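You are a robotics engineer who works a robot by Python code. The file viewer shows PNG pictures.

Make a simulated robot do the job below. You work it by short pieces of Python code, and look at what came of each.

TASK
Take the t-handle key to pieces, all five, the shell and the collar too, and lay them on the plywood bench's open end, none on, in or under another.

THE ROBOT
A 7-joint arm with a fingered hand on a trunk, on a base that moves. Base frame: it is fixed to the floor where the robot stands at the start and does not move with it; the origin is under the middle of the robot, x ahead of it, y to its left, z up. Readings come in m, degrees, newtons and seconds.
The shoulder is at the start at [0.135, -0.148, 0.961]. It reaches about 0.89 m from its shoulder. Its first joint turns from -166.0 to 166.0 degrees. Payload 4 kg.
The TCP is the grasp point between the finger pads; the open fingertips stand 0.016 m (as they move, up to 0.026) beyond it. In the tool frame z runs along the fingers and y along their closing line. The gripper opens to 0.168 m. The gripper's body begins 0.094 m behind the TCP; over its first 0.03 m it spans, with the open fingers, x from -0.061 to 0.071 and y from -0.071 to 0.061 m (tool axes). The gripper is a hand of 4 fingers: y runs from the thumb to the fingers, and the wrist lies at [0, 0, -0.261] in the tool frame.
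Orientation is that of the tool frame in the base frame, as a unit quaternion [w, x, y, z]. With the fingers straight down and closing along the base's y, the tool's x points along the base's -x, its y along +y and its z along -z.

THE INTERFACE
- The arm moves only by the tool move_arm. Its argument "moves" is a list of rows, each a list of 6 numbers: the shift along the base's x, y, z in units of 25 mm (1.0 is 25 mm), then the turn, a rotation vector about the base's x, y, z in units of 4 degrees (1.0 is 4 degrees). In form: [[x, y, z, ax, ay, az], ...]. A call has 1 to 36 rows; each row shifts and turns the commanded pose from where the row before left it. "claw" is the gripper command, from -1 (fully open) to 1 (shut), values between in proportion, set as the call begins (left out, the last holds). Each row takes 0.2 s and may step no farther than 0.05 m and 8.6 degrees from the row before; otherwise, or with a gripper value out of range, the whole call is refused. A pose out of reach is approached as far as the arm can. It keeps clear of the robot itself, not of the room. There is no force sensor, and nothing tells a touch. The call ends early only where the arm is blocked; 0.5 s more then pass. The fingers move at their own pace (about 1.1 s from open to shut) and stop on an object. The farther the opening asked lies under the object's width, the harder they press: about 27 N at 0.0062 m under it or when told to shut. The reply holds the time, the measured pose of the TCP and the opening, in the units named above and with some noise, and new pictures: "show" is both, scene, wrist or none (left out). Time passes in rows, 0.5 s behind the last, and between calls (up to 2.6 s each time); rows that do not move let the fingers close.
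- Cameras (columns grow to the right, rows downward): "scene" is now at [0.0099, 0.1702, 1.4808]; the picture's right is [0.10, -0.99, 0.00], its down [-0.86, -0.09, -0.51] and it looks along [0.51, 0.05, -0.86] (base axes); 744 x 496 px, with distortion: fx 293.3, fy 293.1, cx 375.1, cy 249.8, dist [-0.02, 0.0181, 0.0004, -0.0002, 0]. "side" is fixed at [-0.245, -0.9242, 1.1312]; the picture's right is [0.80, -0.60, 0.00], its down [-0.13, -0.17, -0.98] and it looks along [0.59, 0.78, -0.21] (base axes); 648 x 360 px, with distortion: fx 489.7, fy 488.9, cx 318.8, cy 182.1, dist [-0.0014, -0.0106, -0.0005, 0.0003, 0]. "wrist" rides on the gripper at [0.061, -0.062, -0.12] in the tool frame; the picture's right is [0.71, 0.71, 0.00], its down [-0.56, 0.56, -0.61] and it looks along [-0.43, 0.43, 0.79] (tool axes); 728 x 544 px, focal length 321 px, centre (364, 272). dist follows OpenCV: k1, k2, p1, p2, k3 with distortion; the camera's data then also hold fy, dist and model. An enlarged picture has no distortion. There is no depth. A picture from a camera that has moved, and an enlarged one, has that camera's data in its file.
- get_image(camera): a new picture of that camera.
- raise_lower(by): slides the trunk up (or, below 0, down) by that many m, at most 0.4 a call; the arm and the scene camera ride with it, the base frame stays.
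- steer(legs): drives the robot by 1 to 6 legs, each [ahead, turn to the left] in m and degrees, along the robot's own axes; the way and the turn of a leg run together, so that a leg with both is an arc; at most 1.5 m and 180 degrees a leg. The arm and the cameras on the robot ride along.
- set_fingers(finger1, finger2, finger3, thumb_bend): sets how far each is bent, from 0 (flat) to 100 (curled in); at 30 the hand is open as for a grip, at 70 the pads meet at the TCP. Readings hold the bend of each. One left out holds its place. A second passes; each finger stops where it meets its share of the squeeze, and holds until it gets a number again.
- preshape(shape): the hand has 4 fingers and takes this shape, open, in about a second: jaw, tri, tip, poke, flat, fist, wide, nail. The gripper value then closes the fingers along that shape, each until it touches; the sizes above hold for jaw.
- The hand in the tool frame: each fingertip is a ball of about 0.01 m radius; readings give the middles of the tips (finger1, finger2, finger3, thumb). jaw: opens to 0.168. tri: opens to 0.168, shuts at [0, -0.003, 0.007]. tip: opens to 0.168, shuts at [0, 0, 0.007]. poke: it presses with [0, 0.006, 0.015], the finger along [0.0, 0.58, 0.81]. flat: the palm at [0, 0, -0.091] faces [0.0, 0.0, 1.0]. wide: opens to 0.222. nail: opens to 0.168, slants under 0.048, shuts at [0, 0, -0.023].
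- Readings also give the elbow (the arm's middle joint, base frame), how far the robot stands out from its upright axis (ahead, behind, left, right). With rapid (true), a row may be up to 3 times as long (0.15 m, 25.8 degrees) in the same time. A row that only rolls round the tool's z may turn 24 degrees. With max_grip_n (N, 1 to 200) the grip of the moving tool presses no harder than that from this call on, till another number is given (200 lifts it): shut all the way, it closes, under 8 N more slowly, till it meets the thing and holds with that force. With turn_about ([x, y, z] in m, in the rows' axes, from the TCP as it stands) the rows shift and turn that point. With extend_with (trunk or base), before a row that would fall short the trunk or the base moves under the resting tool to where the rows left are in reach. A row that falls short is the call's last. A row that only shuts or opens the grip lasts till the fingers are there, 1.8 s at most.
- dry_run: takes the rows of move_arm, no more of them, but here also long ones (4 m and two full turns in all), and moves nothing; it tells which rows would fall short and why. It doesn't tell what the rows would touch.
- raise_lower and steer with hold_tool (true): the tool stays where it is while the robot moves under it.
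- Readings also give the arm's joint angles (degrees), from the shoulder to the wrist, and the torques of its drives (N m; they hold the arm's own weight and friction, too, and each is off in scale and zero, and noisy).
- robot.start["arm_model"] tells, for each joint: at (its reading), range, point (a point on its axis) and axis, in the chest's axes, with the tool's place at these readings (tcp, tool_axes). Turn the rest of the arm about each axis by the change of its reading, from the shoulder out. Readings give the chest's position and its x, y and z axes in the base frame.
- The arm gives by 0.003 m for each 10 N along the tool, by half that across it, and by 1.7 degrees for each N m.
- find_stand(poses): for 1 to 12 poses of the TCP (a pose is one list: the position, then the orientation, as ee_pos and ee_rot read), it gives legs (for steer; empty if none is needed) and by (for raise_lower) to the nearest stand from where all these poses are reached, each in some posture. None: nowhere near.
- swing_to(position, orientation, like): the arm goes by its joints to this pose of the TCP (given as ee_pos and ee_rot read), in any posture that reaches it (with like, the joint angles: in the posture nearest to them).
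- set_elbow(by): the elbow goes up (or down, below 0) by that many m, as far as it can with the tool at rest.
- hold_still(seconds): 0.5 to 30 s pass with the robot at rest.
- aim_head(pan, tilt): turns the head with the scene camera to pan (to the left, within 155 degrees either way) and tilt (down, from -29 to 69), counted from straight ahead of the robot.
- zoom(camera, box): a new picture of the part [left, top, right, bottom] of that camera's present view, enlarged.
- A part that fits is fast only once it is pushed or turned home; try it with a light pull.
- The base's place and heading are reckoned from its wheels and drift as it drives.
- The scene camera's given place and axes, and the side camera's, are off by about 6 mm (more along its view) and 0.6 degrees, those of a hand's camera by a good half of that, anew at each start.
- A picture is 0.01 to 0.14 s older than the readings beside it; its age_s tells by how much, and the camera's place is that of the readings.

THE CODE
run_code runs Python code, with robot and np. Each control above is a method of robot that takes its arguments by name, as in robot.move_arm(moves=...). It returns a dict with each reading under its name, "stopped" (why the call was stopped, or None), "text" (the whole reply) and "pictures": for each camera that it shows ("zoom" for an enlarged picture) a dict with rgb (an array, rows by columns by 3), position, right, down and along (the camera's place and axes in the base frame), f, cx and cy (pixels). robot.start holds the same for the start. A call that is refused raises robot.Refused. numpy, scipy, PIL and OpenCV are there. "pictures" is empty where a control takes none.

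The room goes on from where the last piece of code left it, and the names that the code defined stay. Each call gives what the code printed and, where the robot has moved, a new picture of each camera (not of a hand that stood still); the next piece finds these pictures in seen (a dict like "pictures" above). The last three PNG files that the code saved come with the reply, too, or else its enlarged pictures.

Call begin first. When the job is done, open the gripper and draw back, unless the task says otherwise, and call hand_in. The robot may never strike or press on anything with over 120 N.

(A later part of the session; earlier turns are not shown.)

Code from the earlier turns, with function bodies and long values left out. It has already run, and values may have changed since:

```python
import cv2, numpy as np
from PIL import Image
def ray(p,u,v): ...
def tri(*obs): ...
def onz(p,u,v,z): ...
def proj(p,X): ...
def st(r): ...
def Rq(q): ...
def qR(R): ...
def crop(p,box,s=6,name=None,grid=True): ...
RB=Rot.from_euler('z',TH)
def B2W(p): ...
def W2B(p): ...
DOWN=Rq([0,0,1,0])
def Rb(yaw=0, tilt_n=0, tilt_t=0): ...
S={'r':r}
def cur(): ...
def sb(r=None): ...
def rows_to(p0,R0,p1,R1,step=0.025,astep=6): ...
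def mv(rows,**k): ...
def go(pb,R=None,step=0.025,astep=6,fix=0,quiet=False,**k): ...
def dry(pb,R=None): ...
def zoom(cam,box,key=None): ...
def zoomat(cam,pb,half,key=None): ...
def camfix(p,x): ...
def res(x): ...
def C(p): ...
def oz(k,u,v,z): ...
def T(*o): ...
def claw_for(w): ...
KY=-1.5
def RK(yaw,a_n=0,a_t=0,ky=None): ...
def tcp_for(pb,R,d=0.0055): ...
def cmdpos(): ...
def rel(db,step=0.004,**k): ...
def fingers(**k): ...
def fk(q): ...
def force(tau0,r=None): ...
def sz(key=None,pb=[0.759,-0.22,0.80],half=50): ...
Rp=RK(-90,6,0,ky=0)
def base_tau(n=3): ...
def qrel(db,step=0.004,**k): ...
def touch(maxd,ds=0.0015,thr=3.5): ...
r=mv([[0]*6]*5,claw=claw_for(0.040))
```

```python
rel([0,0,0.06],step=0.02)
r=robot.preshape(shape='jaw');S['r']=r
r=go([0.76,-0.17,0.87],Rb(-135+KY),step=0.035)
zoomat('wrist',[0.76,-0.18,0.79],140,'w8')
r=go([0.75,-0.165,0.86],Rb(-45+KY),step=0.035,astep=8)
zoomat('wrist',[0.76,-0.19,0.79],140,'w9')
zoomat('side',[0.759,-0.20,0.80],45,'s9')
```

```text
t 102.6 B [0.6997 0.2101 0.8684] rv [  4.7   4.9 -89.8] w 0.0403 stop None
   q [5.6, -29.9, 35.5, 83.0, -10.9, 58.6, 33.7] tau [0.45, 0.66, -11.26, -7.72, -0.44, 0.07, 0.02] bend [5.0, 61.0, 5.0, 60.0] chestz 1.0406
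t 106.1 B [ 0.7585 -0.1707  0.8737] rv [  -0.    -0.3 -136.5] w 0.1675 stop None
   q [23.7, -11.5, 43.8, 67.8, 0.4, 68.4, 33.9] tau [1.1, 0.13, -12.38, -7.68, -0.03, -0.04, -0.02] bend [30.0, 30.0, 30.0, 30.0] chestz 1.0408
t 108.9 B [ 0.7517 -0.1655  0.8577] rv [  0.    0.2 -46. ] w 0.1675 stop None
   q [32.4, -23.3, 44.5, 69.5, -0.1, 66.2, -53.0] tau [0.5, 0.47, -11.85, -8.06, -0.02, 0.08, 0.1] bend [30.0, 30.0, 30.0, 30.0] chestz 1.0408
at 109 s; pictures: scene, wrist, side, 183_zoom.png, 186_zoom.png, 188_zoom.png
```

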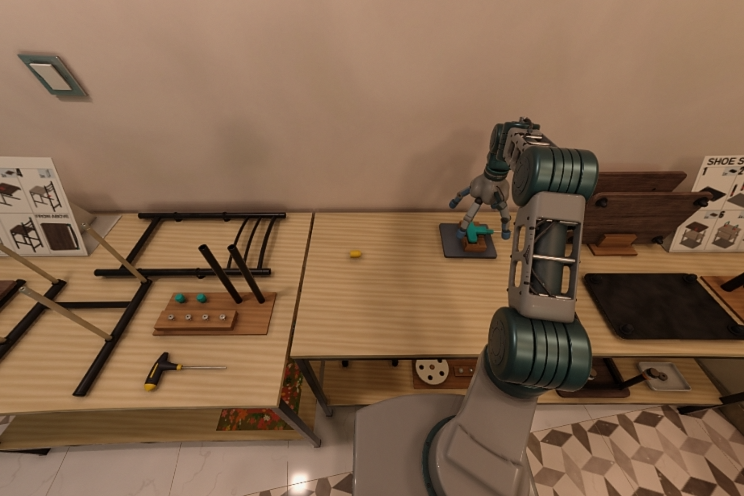

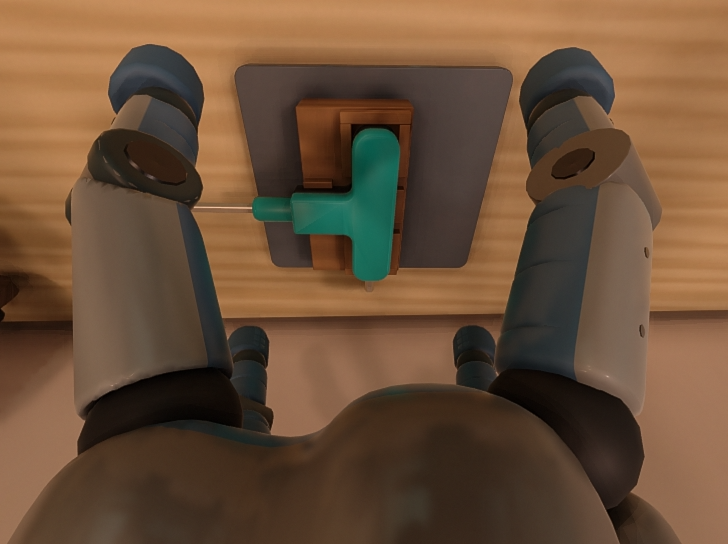

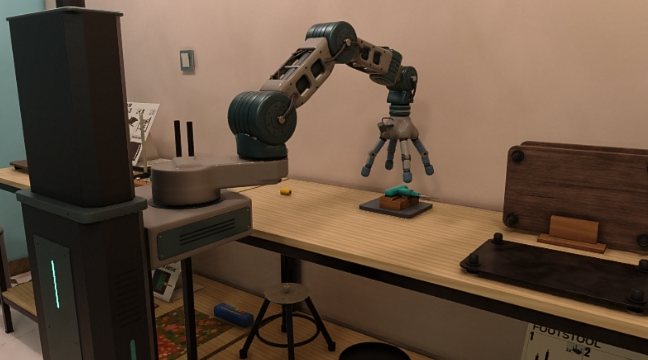

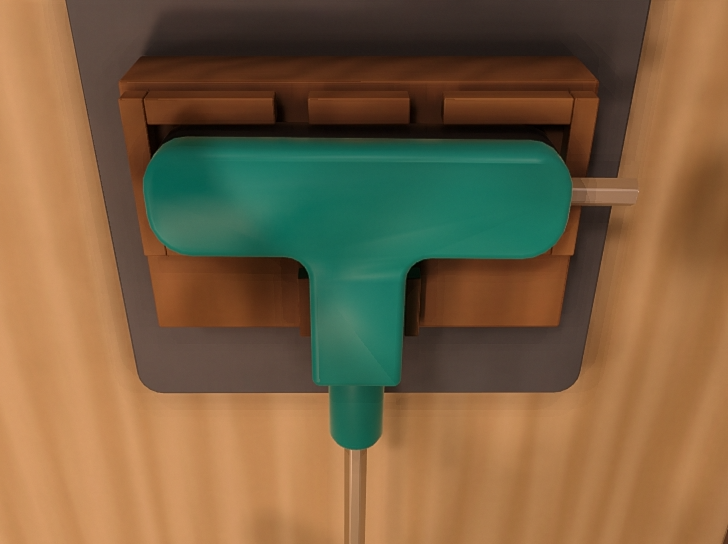

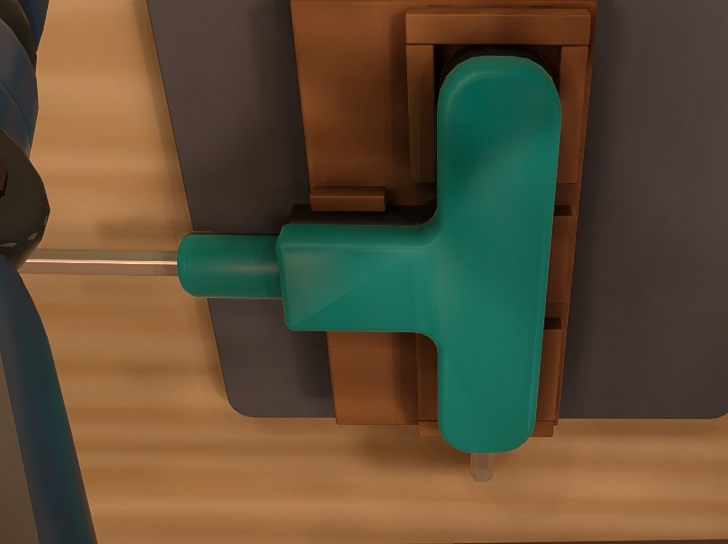

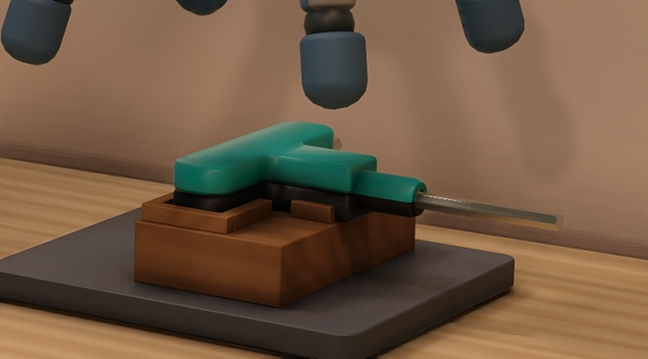

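```python
for n,k,u,v in [('near end','w8',143,195),('far end','w8',572,195),('neck n','w8',311,320),('neck f','w8',404,320),('spig n','w8',330,410),('spig f','w8',383,410),('front','w9',438,150),('back','w9',559,150),('front','w9',438,400),('back','w9',538,400),('neck end','w9',279,270)]: print(n,oz(k,u,v,0.801))
print('B',T(('w8',559,326),('w9',336,424)))
print('bit',T(('w8',638,191),('w9',481,476)))
print('neck corner far',T(('w8',399,384),('w9',289,329)))
print('fence far corner',T(('w8',598,97),('w9',552,436)))
print('fence mid',T(('w8',409,97),('w9',561,317)),T(('w8',308,97),('w9',571,216)))
```

```text
near end [ 0.7102 -0.1552  0.801 ]
far end [ 0.8096 -0.1575  0.801 ]
neck n [ 0.7471 -0.1886  0.801 ]
neck f [ 0.7709 -0.1891  0.801 ]
spig n [ 0.7507 -0.2166  0.801 ]
spig f [ 0.7654 -0.217   0.801 ]
front [ 0.7269 -0.1693  0.801 ]
back [ 0.7273 -0.1438  0.801 ]
front [ 0.7919 -0.1716  0.801 ]
back [ 0.7924 -0.1457  0.801 ]
neck end [ 0.7542 -0.2071  0.801 ]
B (array([ 0.8163, -0.2036,  0.7793]), array([0.0004, 0.0004]))
bit (array([ 0.8281, -0.1607,  0.7901]), array([0.0004, 0.0004]))
neck corner far (array([ 0.7695, -0.2071,  0.8026]), array([0.0005, 0.0005]))
fence far corner (array([ 0.8161, -0.1398,  0.7864]), array([0.0002, 0.0002]))
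fence mid (array([ 0.7728, -0.1388,  0.7909]), array([0.0013, 0.0013])) (array([ 0.7487, -0.1384,  0.786 ]), array([0.0001, 0.0001]))
at 109 s; pictures: none, as the robot has not moved
```

```python
def goc(pb,R,step=0.025,astep=6,tol=0.0008,n=3,**k):
    r=go(pb,R,step,astep,quiet=True,**k)
    for i in range(n):
        if r['stopped']:break
        p0,R0=cur();e=B2W(pb)-p0;rv=np.degrees((R*R0.inv()).as_rotvec())
        if np.linalg.norm(e)<tol and np.linalg.norm(rv)<0.5: break
        r=mv([list(map(float,np.r_[0.7*e/0.025,0.7*rv/4]))])
    sb();return r
Rs=Rb(-45-1.6)
r=goc([0.7597,-0.1585,0.83],Rs,step=0.012,claw=claw_for(0.08))
print(r['fingertips'])
r=goc([0.7597,-0.1585,0.8040],Rs,step=0.006)
print([W2B(cur()[0]+cur()[1].apply(f)) for f in r['fingertips']])
zoomat('side',[0.759,-0.18,0.80],45,'s9')
zoomat('wrist',[0.76,-0.17,0.79],190,'w10')
```

```text
t 111.8 B [ 0.7597 -0.1598  0.8284] rv [ -0.6   0.1 -46.7] w 0.0805 stop None
   q [32.9, -25.4, 49.1, 67.5, 1.0, 63.7, -51.8] tau [0.54, 0.45, -12.65, -7.88, 0.07, 0.2, -0.05] bend [51.0, 51.0, 51.0, 51.0] chestz 1.0411
[[0.049, 0.0006, 0.0061], [0.0, 0.0492, 0.0076], [-0.0497, 0.001, 0.0063], [0.0, -0.0491, 0.006]]
t 115.0 B [ 0.7595 -0.16    0.804 ] rv [  0.2  -0.3 -46.7] w 0.0805 stop None
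   q [33.2, -25.4, 51.2, 68.9, -0.2, 59.8, -51.1] tau [0.46, 0.36, -12.57, -7.52, -0.23, 0.23, -0.04] bend [51.0, 51.0, 51.0, 51.0] chestz 1.0411
[array([ 0.7264, -0.1239,  0.7978]), array([ 0.7954, -0.1262,  0.7966]), array([ 0.7944, -0.1954,  0.7978]), array([ 0.7238, -0.1936,  0.7978])]
at 115 s; pictures: scene, wrist, side, 199_zoom.png, 201_zoom.png
```

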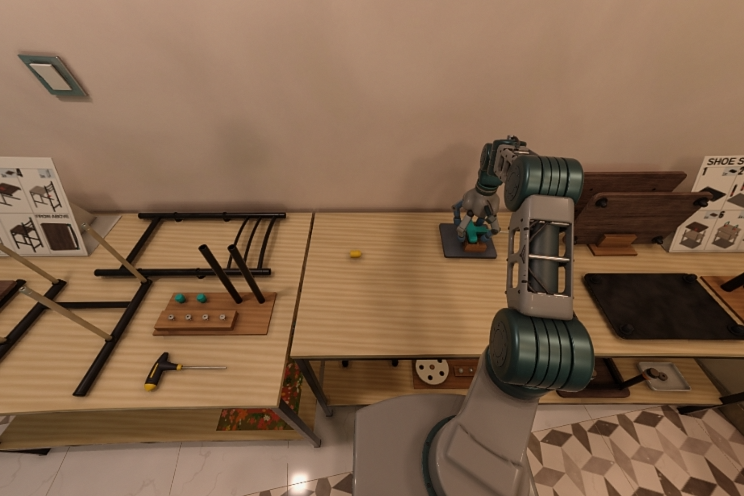

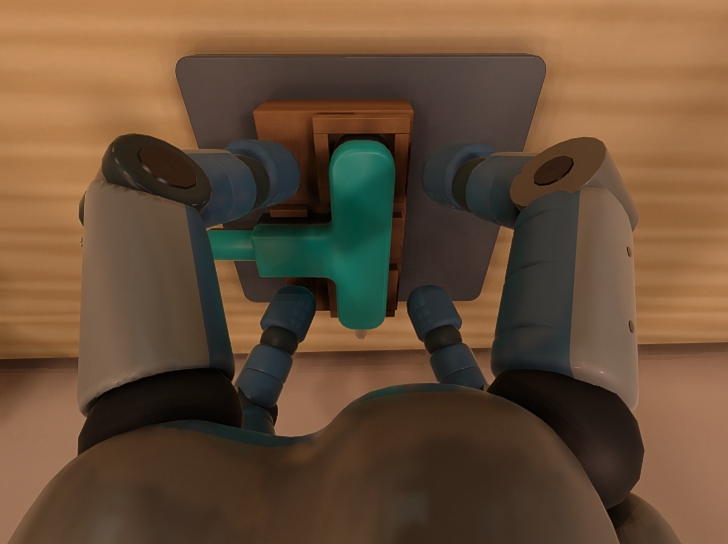

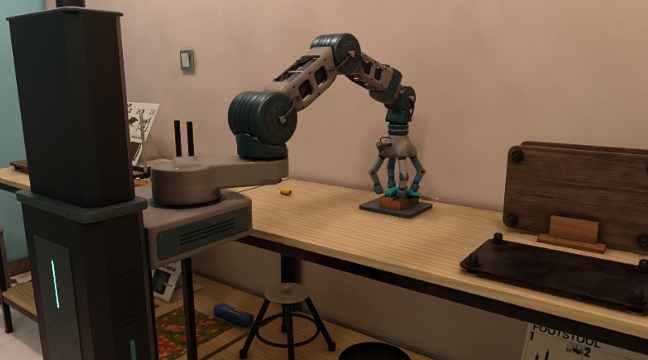

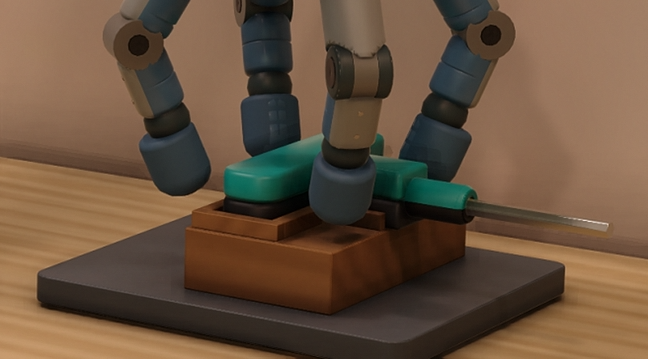

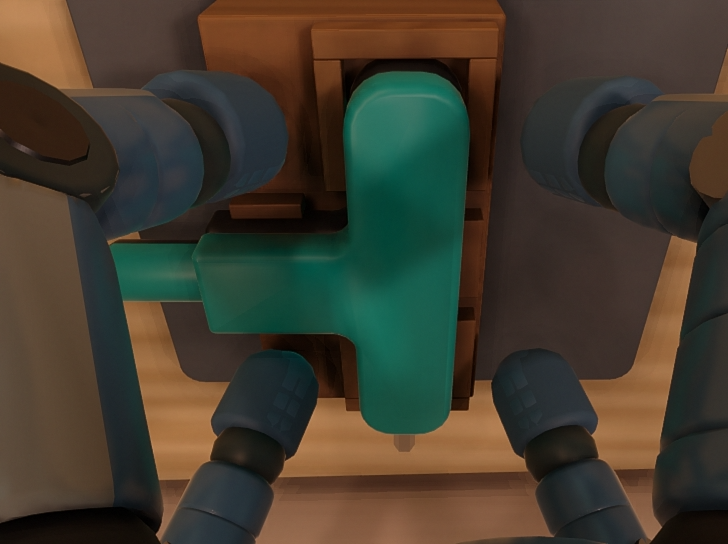

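```python
def tips():
    p,R=cur();return np.array([W2B(p+R.apply(f)) for f in S['r']['fingertips']])
rel([0,0.001,0.0003])
r=mv([[0]*6]*4,claw=1,max_grip_n=8);sb();print(tips())
t0=base_tau(2)
zoomat('wrist',[0.76,-0.17,0.79],190,'w10')
for i in range(3):
    rel([0,0,0.002],step=0.001);print(force(t0).round(1))
print(tips())
zoomat('side',[0.759,-0.18,0.80],45,'s9')
zoomat('wrist',[0.76,-0.17,0.79],190,'w10')
```

```text
t 115.5 B [ 0.7594 -0.1571  0.8053] rv [  0.2  -0.1 -46.7] w 0.0805 stop None
   q [33.2, -25.4, 51.1, 68.9, -0.2, 59.9, -51.0] tau [0.65, 0.05, -12.65, -7.31, -0.03, 0.12, 0.01] bend [51.0, 51.0, 51.0, 51.0] chestz 1.0411
t 117.8 B [ 0.7595 -0.157   0.8049] rv [  0.2  -0.1 -46.7] w 0.0412 stop None
   q [33.2, -25.4, 51.1, 68.9, -0.3, 59.8, -51.0] tau [0.86, 0.17, -13.13, -7.13, -0.14, 0.08, 0.06] bend [62.0, 62.0, 60.0, 60.0] chestz 1.0411
[[ 0.7408 -0.1374  0.7992]
 [ 0.7786 -0.138   0.798 ]
 [ 0.7805 -0.1792  0.7984]
 [ 0.7379 -0.1778  0.8001]]
t 119.3 B [ 0.7608 -0.1589  0.8074] rv [  0.2  -0.1 -46.7] w 0.0412 stop None
   q [33.1, -25.3, 51.0, 68.8, -0.3, 60.1, -51.0] tau [0.6, 0.49, -13.43, -8.0, -0.13, 0.33, 0.08] bend [62.0, 62.0, 60.0, 60.0] chestz 1.0411
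[-0.2  0.3  1.5]
t 120.1 B [ 0.7599 -0.1569  0.809 ] rv [  0.3  -0.2 -46.7] w 0.0413 stop None
   q [33.2, -25.4, 50.7, 69.0, -0.4, 60.1, -51.0] tau [1.24, 0.36, -12.98, -7.27, -0.08, 0.61, 0.01] bend [62.0, 62.0, 60.0, 60.0] chestz 1.0411
[-1.5  0.1  1. ]
t 120.9 B [ 0.759  -0.1572  0.8099] rv [  0.3  -0.2 -46.7] w 0.0413 stop None
   q [33.2, -25.3, 50.4, 69.1, -0.4, 60.3, -51.0] tau [1.25, 0.18, -13.09, -6.93, -0.02, 0.71, 0.08] bend [62.0, 62.0, 60.0, 60.0] chestz 1.0416
[-1.9  0.2  1.2]
[[ 0.7403 -0.1376  0.8042]
 [ 0.7792 -0.1391  0.8039]
 [ 0.7799 -0.1794  0.8034]
 [ 0.7374 -0.178   0.805 ]]
at 121 s; pictures: scene, wrist, side, 208_zoom.png, 213_zoom.png, 215_zoom.png
```

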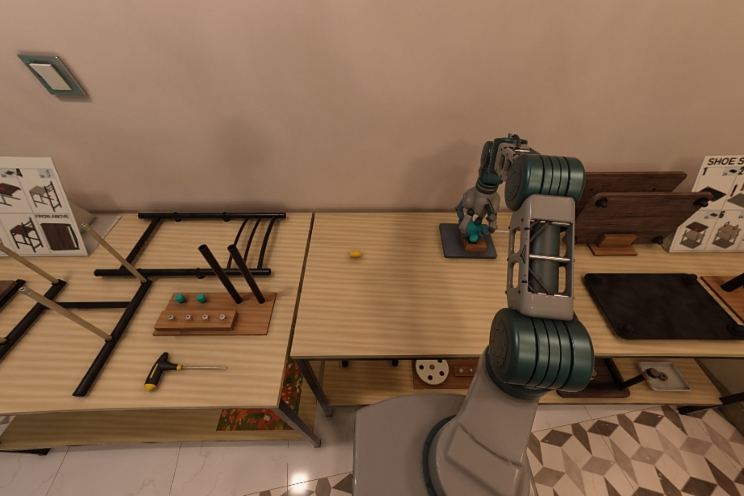

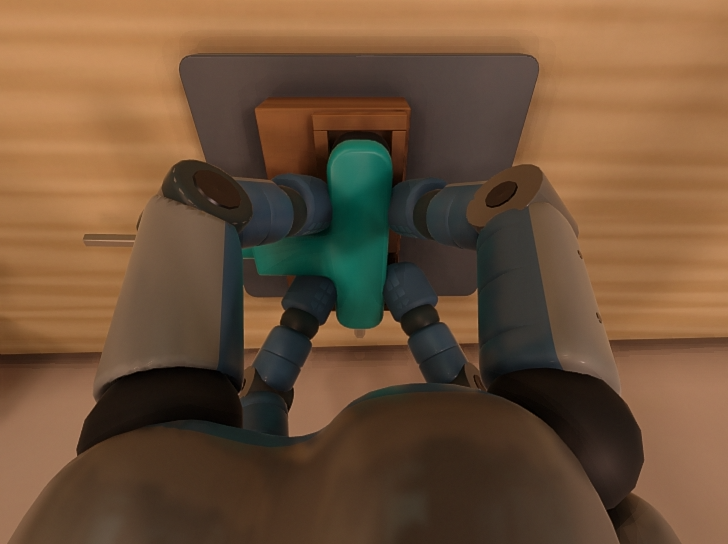

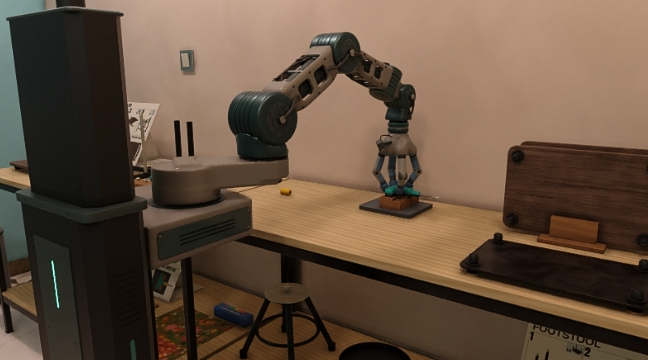

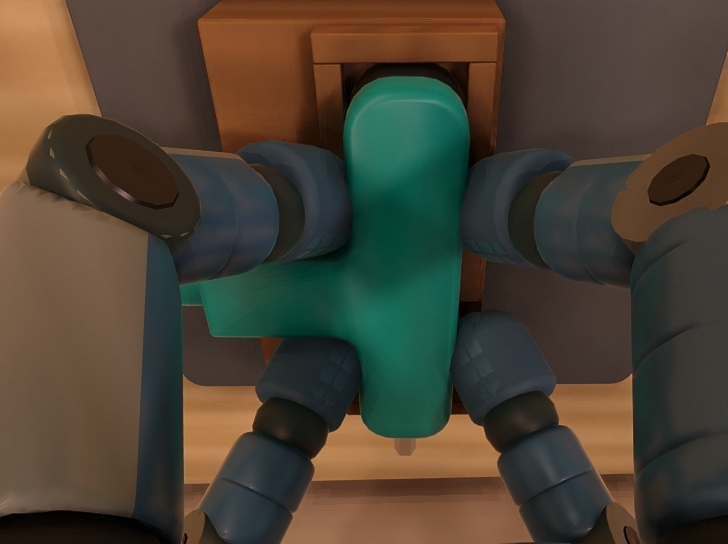

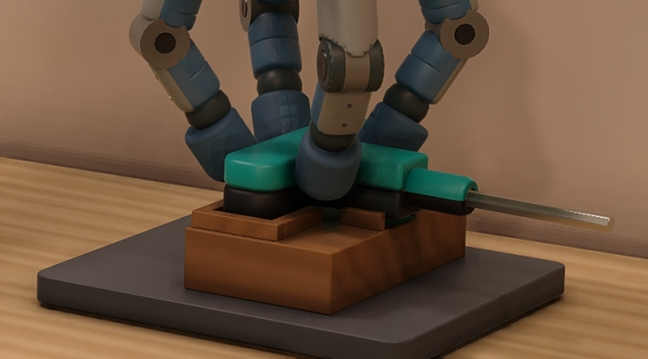

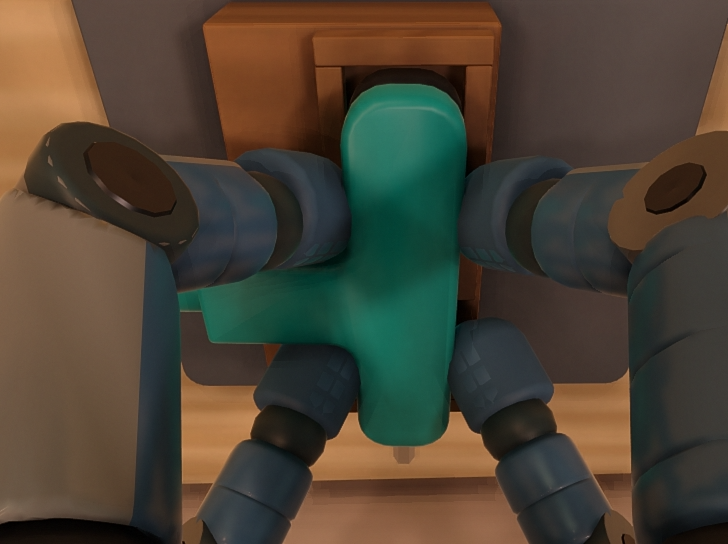

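```python
rel([0,0,-0.0058],step=0.0015);print(force(t0).round(1))
r=mv([[0]*6]*3,claw=claw_for(0.062));sb();print(tips())
zoomat('side',[0.759,-0.18,0.80],45,'s9')
r=goc([0.7597,-0.1577,0.8072],Rs,step=0.006)
r=mv([[0]*6]*6,claw=1,max_grip_n=4);sb();print(tips())
t0=base_tau(2)
zoomat('side',[0.759,-0.18,0.80],45,'s9')
for i in range(2):
    rel([0,0,0.002],step=0.001);print(force(t0).round(1))
print(tips())
zoomat('side',[0.759,-0.18,0.80],45,'s9')
```

```text
t 121.9 B [ 0.7587 -0.1562  0.805 ] rv [  0.2  -0.3 -46.6] w 0.0413 stop None
   q [33.2, -25.4, 50.8, 69.3, -0.3, 59.6, -51.1] tau [1.39, 0.08, -12.37, -6.28, 0.23, 0.9, 0.1] bend [62.0, 62.0, 60.0, 60.0] chestz 1.0416
[-2.7  0.2  0.1]
t 123.2 B [ 0.7583 -0.1563  0.8047] rv [  0.2  -0.  -46.7] w 0.0631 stop None
   q [33.2, -25.3, 51.0, 69.2, -0.2, 59.7, -51.0] tau [0.87, 0.33, -12.82, -7.37, -0.1, 0.05, 0.02] bend [55.0, 55.0, 55.0, 55.0] chestz 1.0416
[[ 0.7305 -0.126   0.7985]
 [ 0.788  -0.1281  0.7985]
 [ 0.7873 -0.186   0.7971]
 [ 0.7294 -0.1835  0.7994]]
t 125.2 B [ 0.7596 -0.1588  0.8071] rv [ -0.2   0.1 -46.3] w 0.0631 stop None
   q [32.8, -25.1, 51.2, 68.3, 0.4, 60.6, -51.7] tau [0.75, 0.4, -12.65, -7.53, -0.11, 0.11, 0.02] bend [55.0, 55.0, 55.0, 55.0] chestz 1.0416
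t 127.5 B [ 0.7598 -0.1586  0.8069] rv [ -0.2   0.1 -46.3] w 0.0417 stop None
   q [32.8, -25.1, 51.2, 68.3, 0.4, 60.6, -51.7] tau [0.79, 0.2, -12.6, -7.3, -0.01, 0.16, 0.03] bend [61.0, 61.0, 61.0, 60.0] chestz 1.0416
[[ 0.7392 -0.1372  0.8003]
 [ 0.7808 -0.1391  0.8001]
 [ 0.7792 -0.1792  0.8003]
 [ 0.738  -0.1798  0.8015]]
t 129.0 B [ 0.7613 -0.1592  0.8087] rv [ -0.2   0.1 -46.3] w 0.0418 stop None
   q [32.7, -24.9, 51.2, 68.0, 0.3, 61.0, -51.7] tau [0.91, -0.16, -13.63, -7.71, -0.13, -0.06, 0.03] bend [61.0, 61.0, 61.0, 60.0] chestz 1.0416
[0.8 0.3 1.5]
t 130.2 B [ 0.7614 -0.1584  0.8109] rv [ -0.2   0.1 -46.3] w 0.0404 stop None
   q [32.7, -24.8, 51.0, 67.9, 0.3, 61.2, -51.7] tau [0.71, 0.27, -13.21, -7.94, -0.07, 0.07, 0.03] bend [61.0, 61.0, 61.0, 60.0] chestz 1.0416
[0.5 0.2 1.2]
[[ 0.7408 -0.137   0.8043]
 [ 0.7824 -0.1389  0.8041]
 [ 0.7817 -0.1796  0.8043]
 [ 0.7399 -0.1779  0.8052]]
at 130 s; pictures: scene, wrist, side, 220_zoom.png, 229_zoom.png, 233_zoom.png
```

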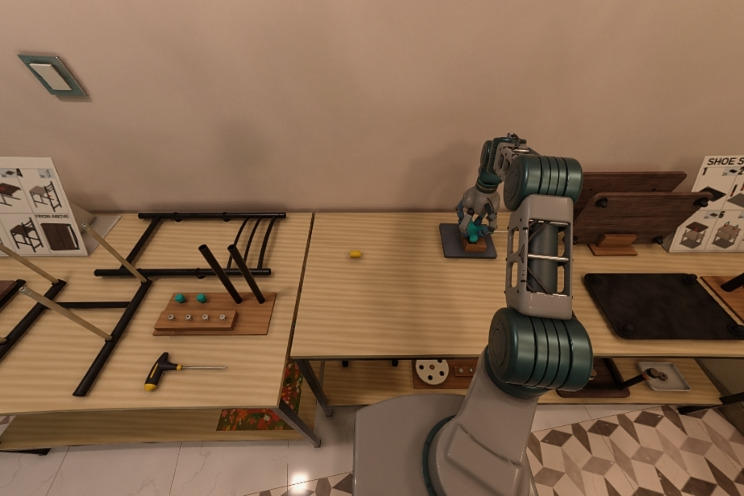

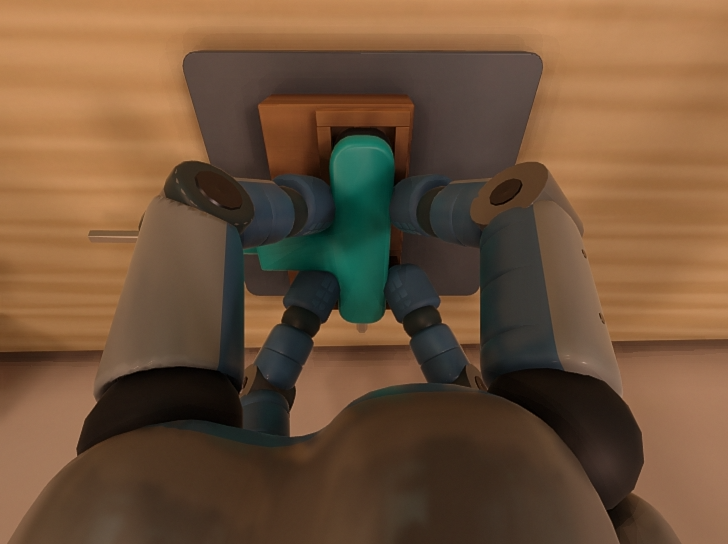

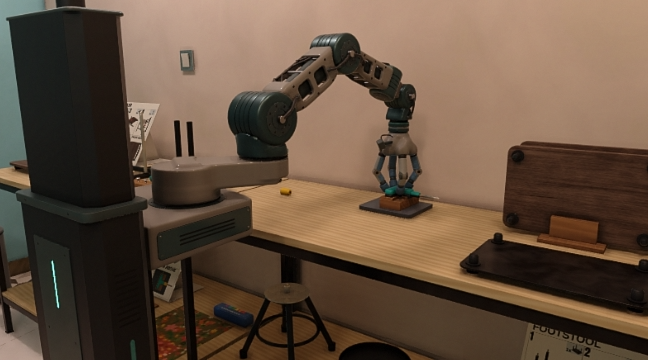

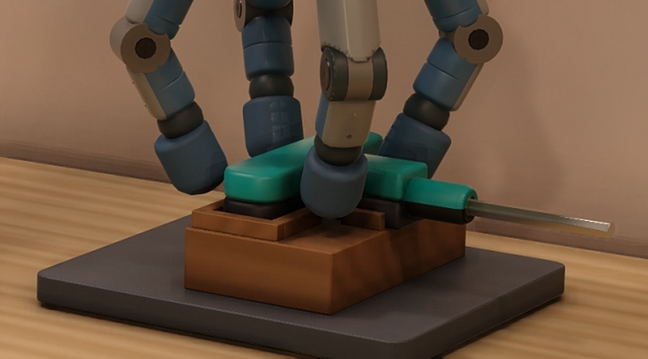

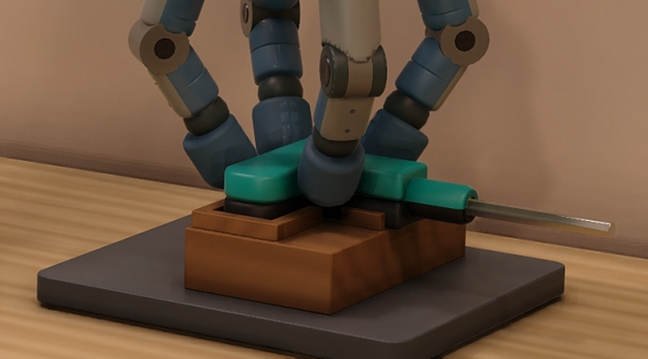

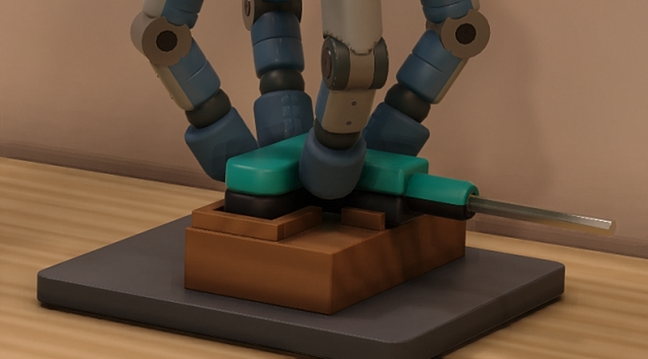

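```python
r=mv([[0]*6]*2,claw=1,max_grip_n=8)
rel([-0.001,0,0.002],step=0.001)
a=zoomat('side',[0.759,-0.195,0.797],30,'sa')
r=robot.hold_still(seconds=6);S['r']=r
b=zoomat('side',[0.759,-0.195,0.797],30,'sb')
robot.aim_head(pan=-25,tilt=45)
zoomat('scene',[0.76,-0.19,0.79],35,'sc')
```

```text
t 132.7 B [ 0.7605 -0.158   0.8125] rv [  0.    0.  -46.9] w 0.041 stop None
   q [32.9, -25.0, 50.4, 68.6, 0.1, 61.0, -51.3] tau [1.08, 0.35, -13.06, -6.74, -0.03, 0.84, 0.19] bend [61.0, 61.0, 61.0, 60.0] chestz 1.0416
at 142 s; pictures: scene, wrist, side, 238_zoom.png, 241_zoom.png, 244_zoom.png
```

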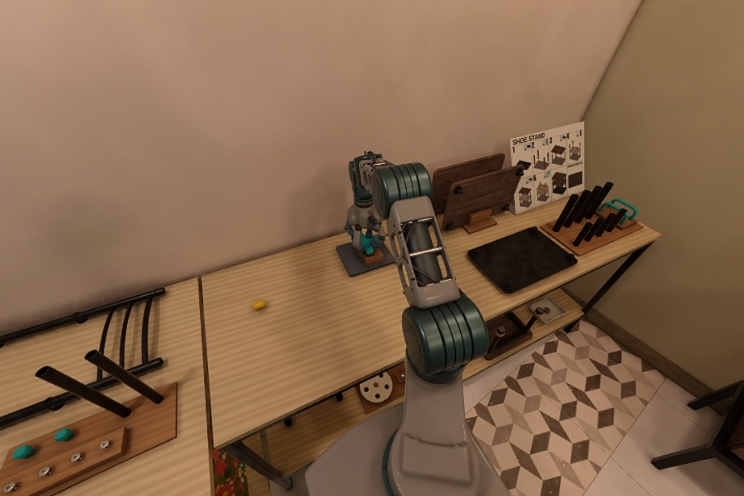

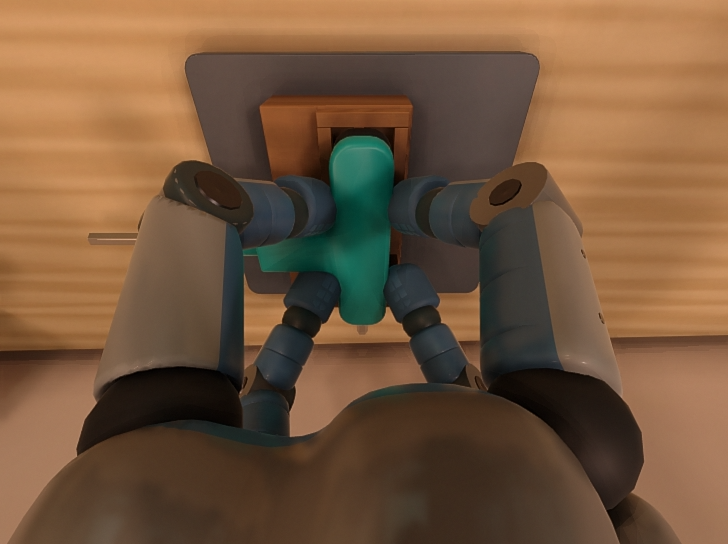

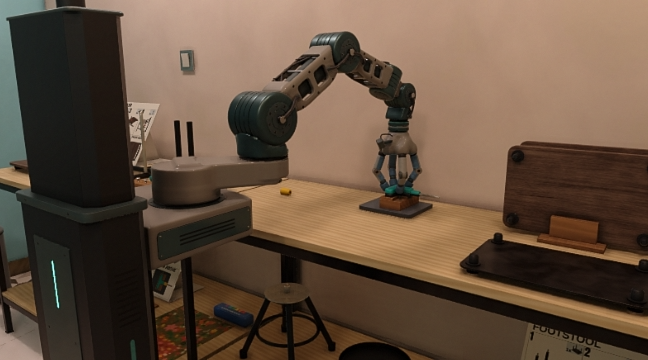

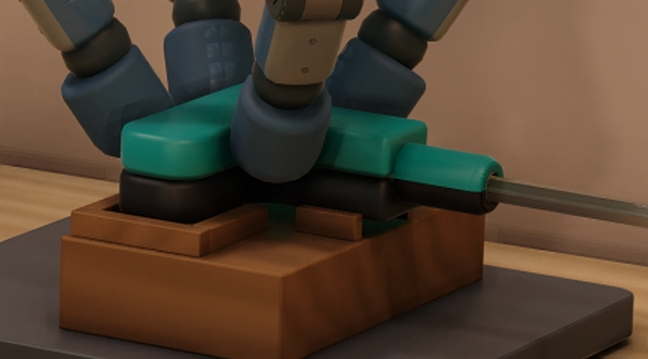

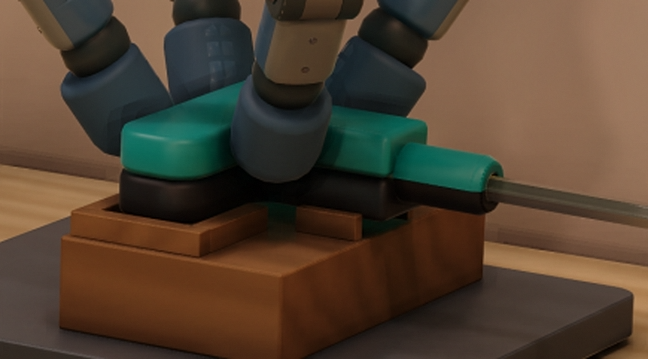

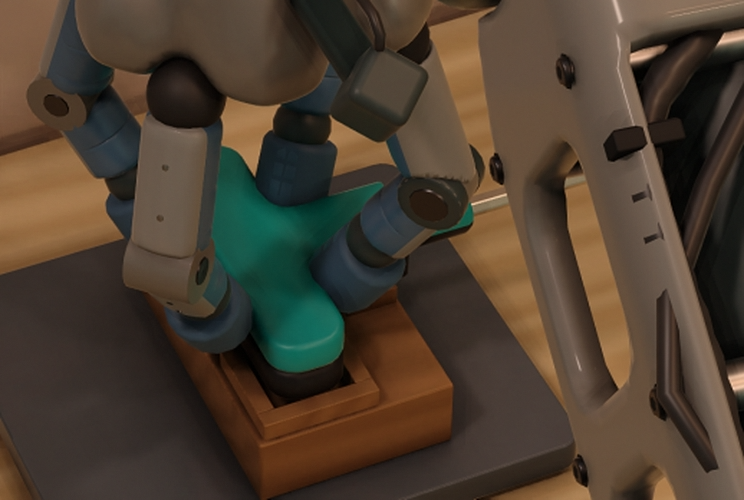

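```python
t0=base_tau(2)
rel([-0.0005,0,-0.0055],step=0.0015);print(force(t0).round(1))
r=mv([[0]*6]*3,claw=claw_for(0.075));sb()
rel([0,0,0.05],step=0.012)
zoomat('side',[0.759,-0.195,0.797],30,'sb')
r=go([0.76,-0.16,0.86],Rb(-135),astep=8)
r=go([0.785,-0.16,0.835],Rb(-225),astep=8)
zoomat('wrist',[0.812,-0.16,0.79],60,'w11')
zoomat('wrist',[0.77,-0.17,0.79],150,'w12')
```

```text
t 144.6 B [ 0.7611 -0.1589  0.808 ] rv [ -0.   -0.1 -46.6] w 0.0411 stop None
   q [33.0, -25.1, 50.7, 69.0, 0.1, 60.1, -51.4] tau [1.14, 0.4, -12.49, -6.23, 0.22, 1.18, 0.1] bend [61.0, 61.0, 61.0, 60.0] chestz 1.0416
[-0.3  0.1 -0.5]
t 146.2 B [ 0.7592 -0.1584  0.8091] rv [ -0.1  -0.1 -46.8] w 0.0745 stop None
   q [33.0, -25.1, 50.7, 69.1, 0.1, 60.2, -51.2] tau [0.75, 0.27, -12.82, -7.4, -0.09, 0.05, 0.02] bend [52.0, 52.0, 52.0, 52.0] chestz 1.0416
t 147.5 B [ 0.7588 -0.1586  0.8571] rv [ -0.   -0.2 -46.8] w 0.0745 stop None
   q [32.2, -24.1, 45.9, 67.4, 0.1, 66.6, -51.5] tau [0.68, 0.09, -12.5, -7.28, 0.01, 0.17, 0.02] bend [52.0, 52.0, 52.0, 52.0] chestz 1.0416
t 150.2 B [ 0.7591 -0.1613  0.859 ] rv [   0.1   -0.2 -135.3] w 0.0745 stop None
   q [24.0, -12.9, 44.1, 69.8, 0.0, 65.9, 34.0] tau [0.5, 0.08, -12.27, -7.29, -0.21, -0.08, -0.01] bend [52.0, 52.0, 52.0, 52.0] chestz 1.0415
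t 153.0 B [ 0.7855 -0.1583  0.8359] rv [ -0.1   0.  135.1] w 0.0745 stop None
   q [11.4, 2.9, 51.8, 61.2, 0.2, 66.9, 120.5] tau [0.6, 0.48, -13.18, -7.89, -0.2, 0.04, 0.03] bend [52.0, 52.0, 52.0, 52.0] chestz 1.0416
at 153 s; pictures: scene, wrist, side, 252_zoom.png, 256_zoom.png, 258_zoom.png
```

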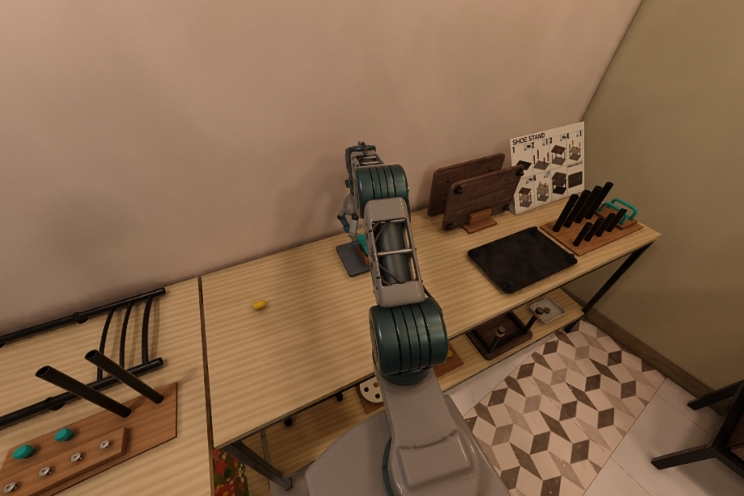

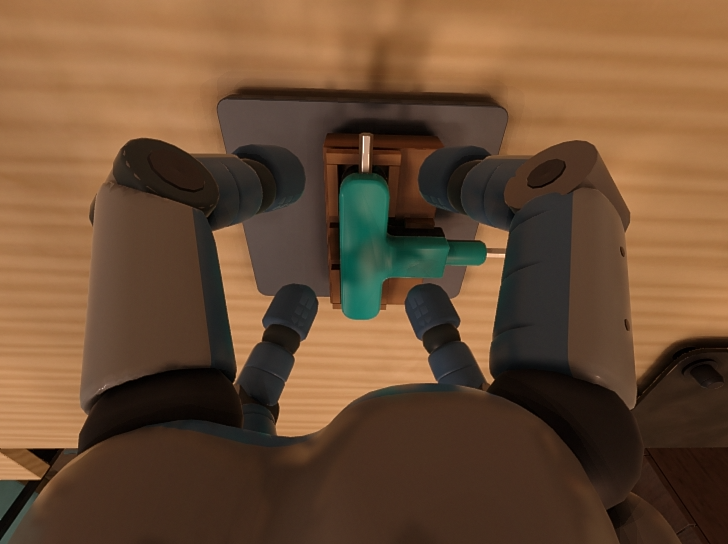

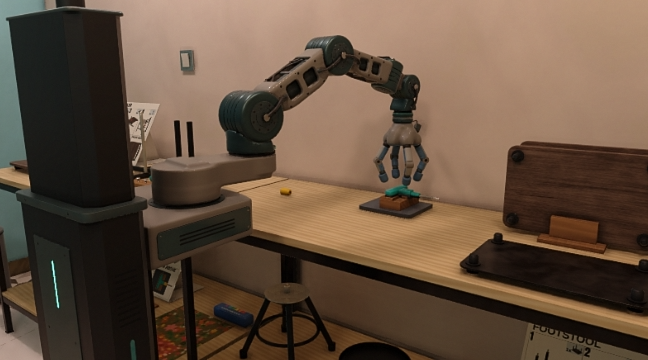

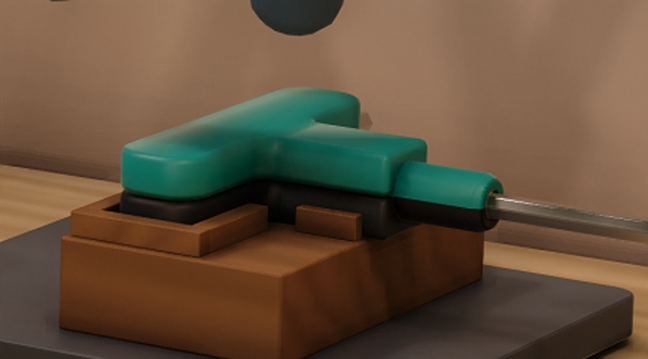

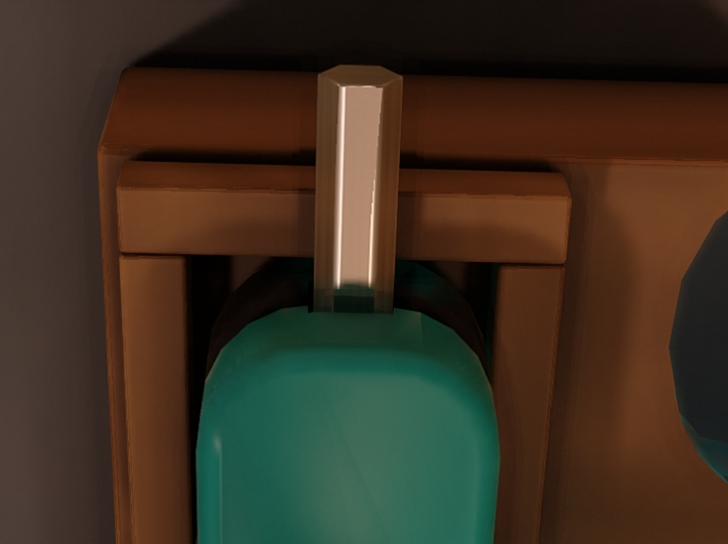

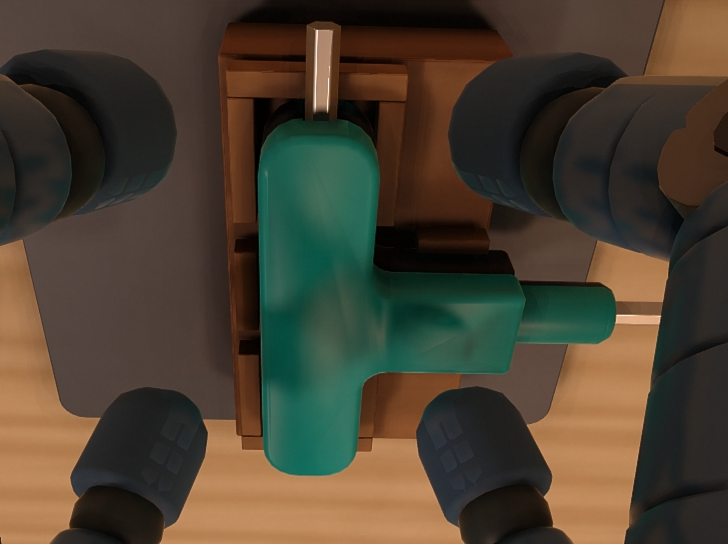

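```python
r=go([0.76,-0.16,0.86],Rb(-135),astep=8)
r=go([0.76,-0.158,0.85],Rs,astep=8)
zoomat('wrist',[0.76,-0.17,0.79],150,'w13')
r=goc([0.7595,-0.1582,0.8050],Rs,step=0.008)
r=mv([[0]*6]*4,claw=1,max_grip_n=10);sb()
r=mv([[0]*6]*3,claw=1,max_grip_n=200);sb();print(tips())
t0=base_tau(3);print(t0)
zoomat('side',[0.759,-0.195,0.797],30,'sb')
def twist(deg):
    r=mv([[0,0,0,0,0,deg/4]]);R=RB.inv()*Rq(r['ee_rot'])*DOWN.inv()
    print('yaw %.2f'%np.degrees(R.as_rotvec()[2]),'tau7 %.2f'%(r['joint torques'][6]-t0[6]),'F',force(t0).round(1),W2B(r['ee_pos']),r['bend'],r['stopped']);return r
TW=0
for i in range(8):
    r=twist(1.0);TW+=1
    if abs(r['joint torques'][6]-t0[6])>0.55: break
zoomat('wrist',[0.76,-0.17,0.79],190,'w10')
```

```text
t 155.8 B [ 0.7593 -0.1595  0.8598] rv [   0.     0.3 -134.6] w 0.0745 stop None
   q [23.7, -12.4, 44.1, 69.8, -0.4, 66.2, 33.5] tau [0.18, 0.65, -12.25, -8.03, -0.21, 0.22, 0.06] bend [52.0, 52.0, 52.0, 52.0] chestz 1.0406
t 158.6 B [ 0.7592 -0.1588  0.8492] rv [  0.3  -0.2 -46.9] w 0.0745 stop None
   q [31.5, -22.9, 46.5, 67.6, -0.6, 65.6, -51.3] tau [0.08, 0.2, -12.53, -8.01, -0.27, 0.17, 0.09] bend [52.0, 52.0, 52.0, 52.0] chestz 1.0406
t 161.9 B [ 0.7593 -0.1587  0.8069] rv [  0.1   0.1 -46.8] w 0.0745 stop None
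   q [31.4, -22.9, 50.7, 69.2, -0.4, 60.2, -51.4] tau [0.75, 0.08, -12.79, -7.32, 0.02, 0.07, 0.02] bend [52.0, 52.0, 52.0, 52.0] chestz 1.0406
t 164.0 B [ 0.7597 -0.1587  0.8064] rv [  0.1   0.2 -46.7] w 0.0396 stop None
   q [31.4, -22.9, 50.8, 69.2, -0.4, 60.2, -51.5] tau [0.76, 0.3, -12.99, -7.53, -0.1, 0.24, 0.13] bend [61.0, 61.0, 61.0, 61.0] chestz 1.0406
t 164.9 B [ 0.7588 -0.1571  0.8063] rv [  0.1   0.1 -46.6] w 0.0392 stop None
   q [31.4, -22.9, 50.8, 69.2, -0.5, 60.2, -51.5] tau [1.03, 0.49, -13.06, -8.11, 0.17, 0.25, 0.16] bend [62.0, 62.0, 61.0, 61.0] chestz 1.0406
[[ 0.7399 -0.1375  0.8009]
 [ 0.7776 -0.1388  0.8006]
 [ 0.7773 -0.1767  0.8007]
 [ 0.7396 -0.176   0.8004]]
[  0.97     0.5033 -13.3867  -7.92     0.1767   0.1667   0.15  ]
yaw -45.75 tau7 -0.16 F [ 0.8  0.4 -1. ] [ 0.759  -0.1573  0.8061] [62.0, 62.0, 61.0, 61.0] None
yaw -44.80 tau7 -0.30 F [ 1.9  0.1 -2. ] [ 0.7589 -0.1574  0.806 ] [62.0, 62.0, 61.0, 61.0] None
yaw -44.33 tau7 -0.48 F [ 1.5  0.4 -0.5] [ 0.7588 -0.1572  0.8062] [62.0, 62.0, 61.0, 61.0] None
yaw -43.63 tau7 -0.89 F [1.7 0.7 0.6] [ 0.7587 -0.1572  0.8063] [62.0, 62.0, 61.0, 61.0] None
at 168 s; pictures: scene, wrist, side, 263_zoom.png, 274_zoom.png, 280_zoom.png
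```

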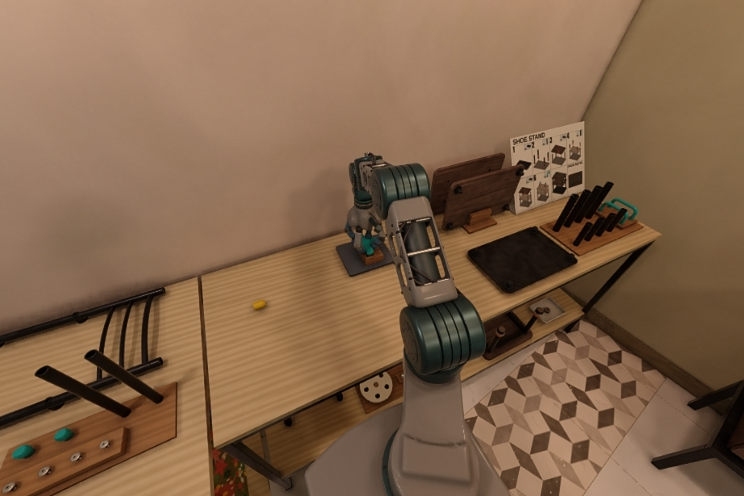

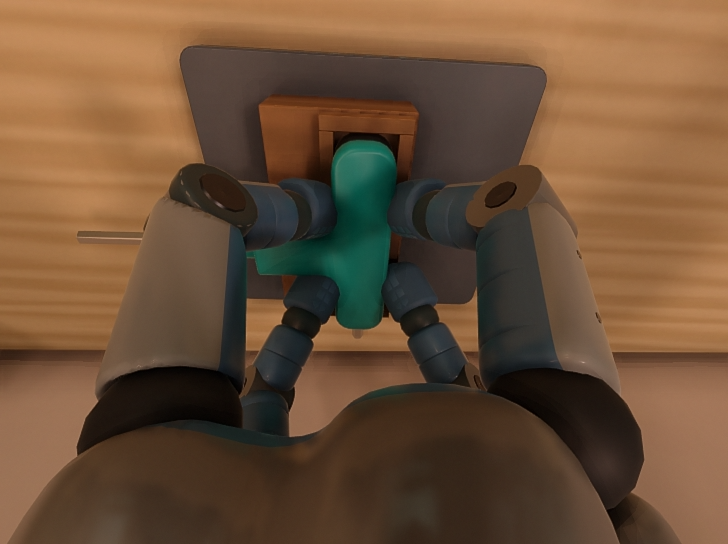

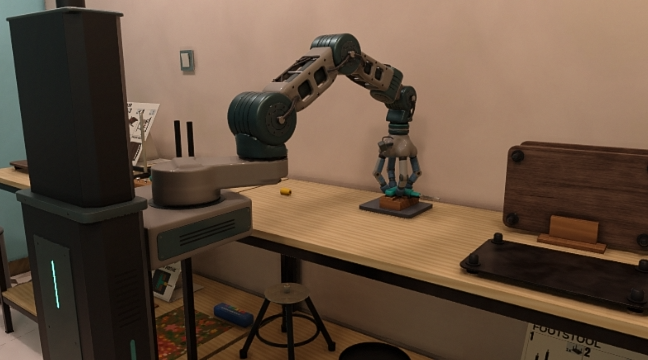

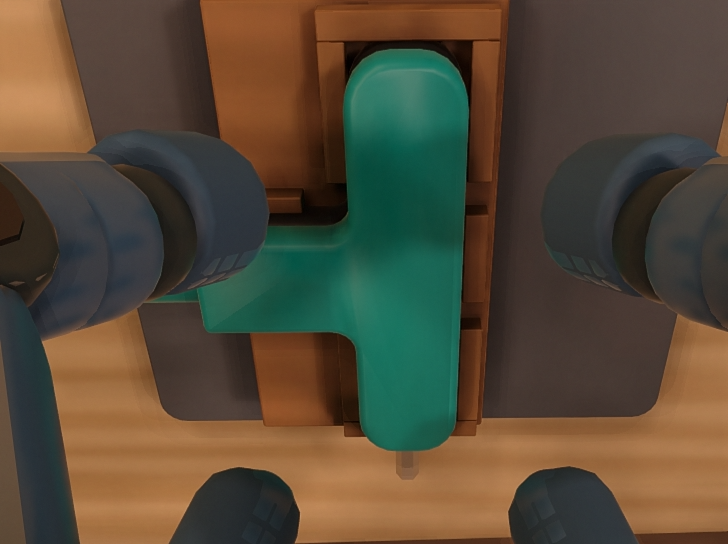

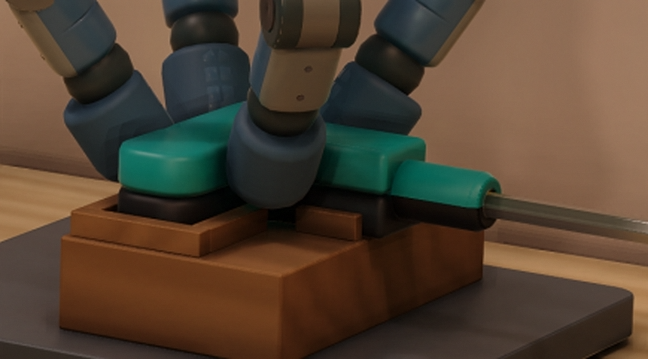

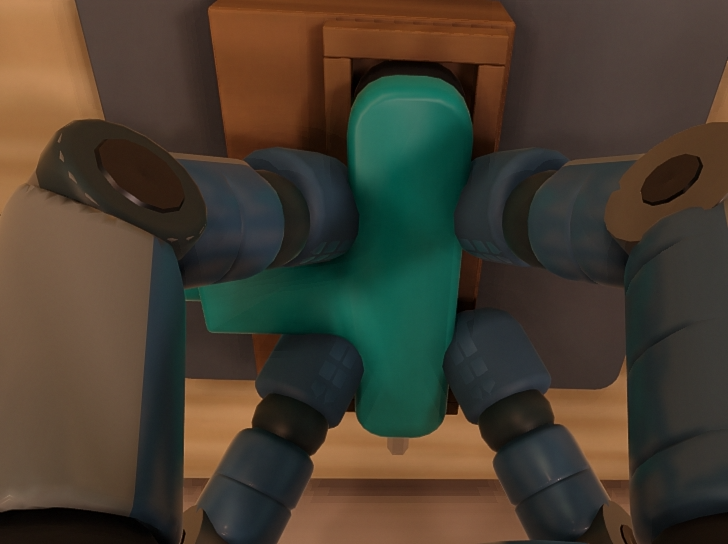

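```python
t1=base_tau(2);print(t1)
ims=[]
for i in range(4):
    r=qrel([0,0,0.001]);print(W2B(r['ee_pos']),'F',force(t1).round(1),'tau7',r['joint torques'][6],r['bend'])
    ims.append(zoomat('side',[0.759,-0.195,0.797],30)['rgb'])
Image.fromarray(np.vstack([np.hstack(ims[:2]),np.hstack(ims[2:])])).save('seq.png')
```

```text
[  0.57    0.01  -13.86   -8.695  -0.55   -0.35   -0.655]
[ 0.7587 -0.1572  0.8065] F [-0.7  0.4  2.6] tau7 -0.61 [62.0, 62.0, 61.0, 61.0]
[ 0.7606 -0.1577  0.8085] F [-1.7 -0.7 -1. ] tau7 -0.03 [62.0, 62.0, 62.0, 61.0]
[ 0.7599 -0.1573  0.8092] F [-2.4 -1.3 -0.7] tau7 0.03 [62.0, 62.0, 62.0, 61.0]
[ 0.76   -0.1577  0.809 ] F [-1.6 -0.7 -0.9] tau7 0.0 [62.0, 62.0, 62.0, 61.0]
at 172 s; pictures: scene, wrist, side, seq.png
```

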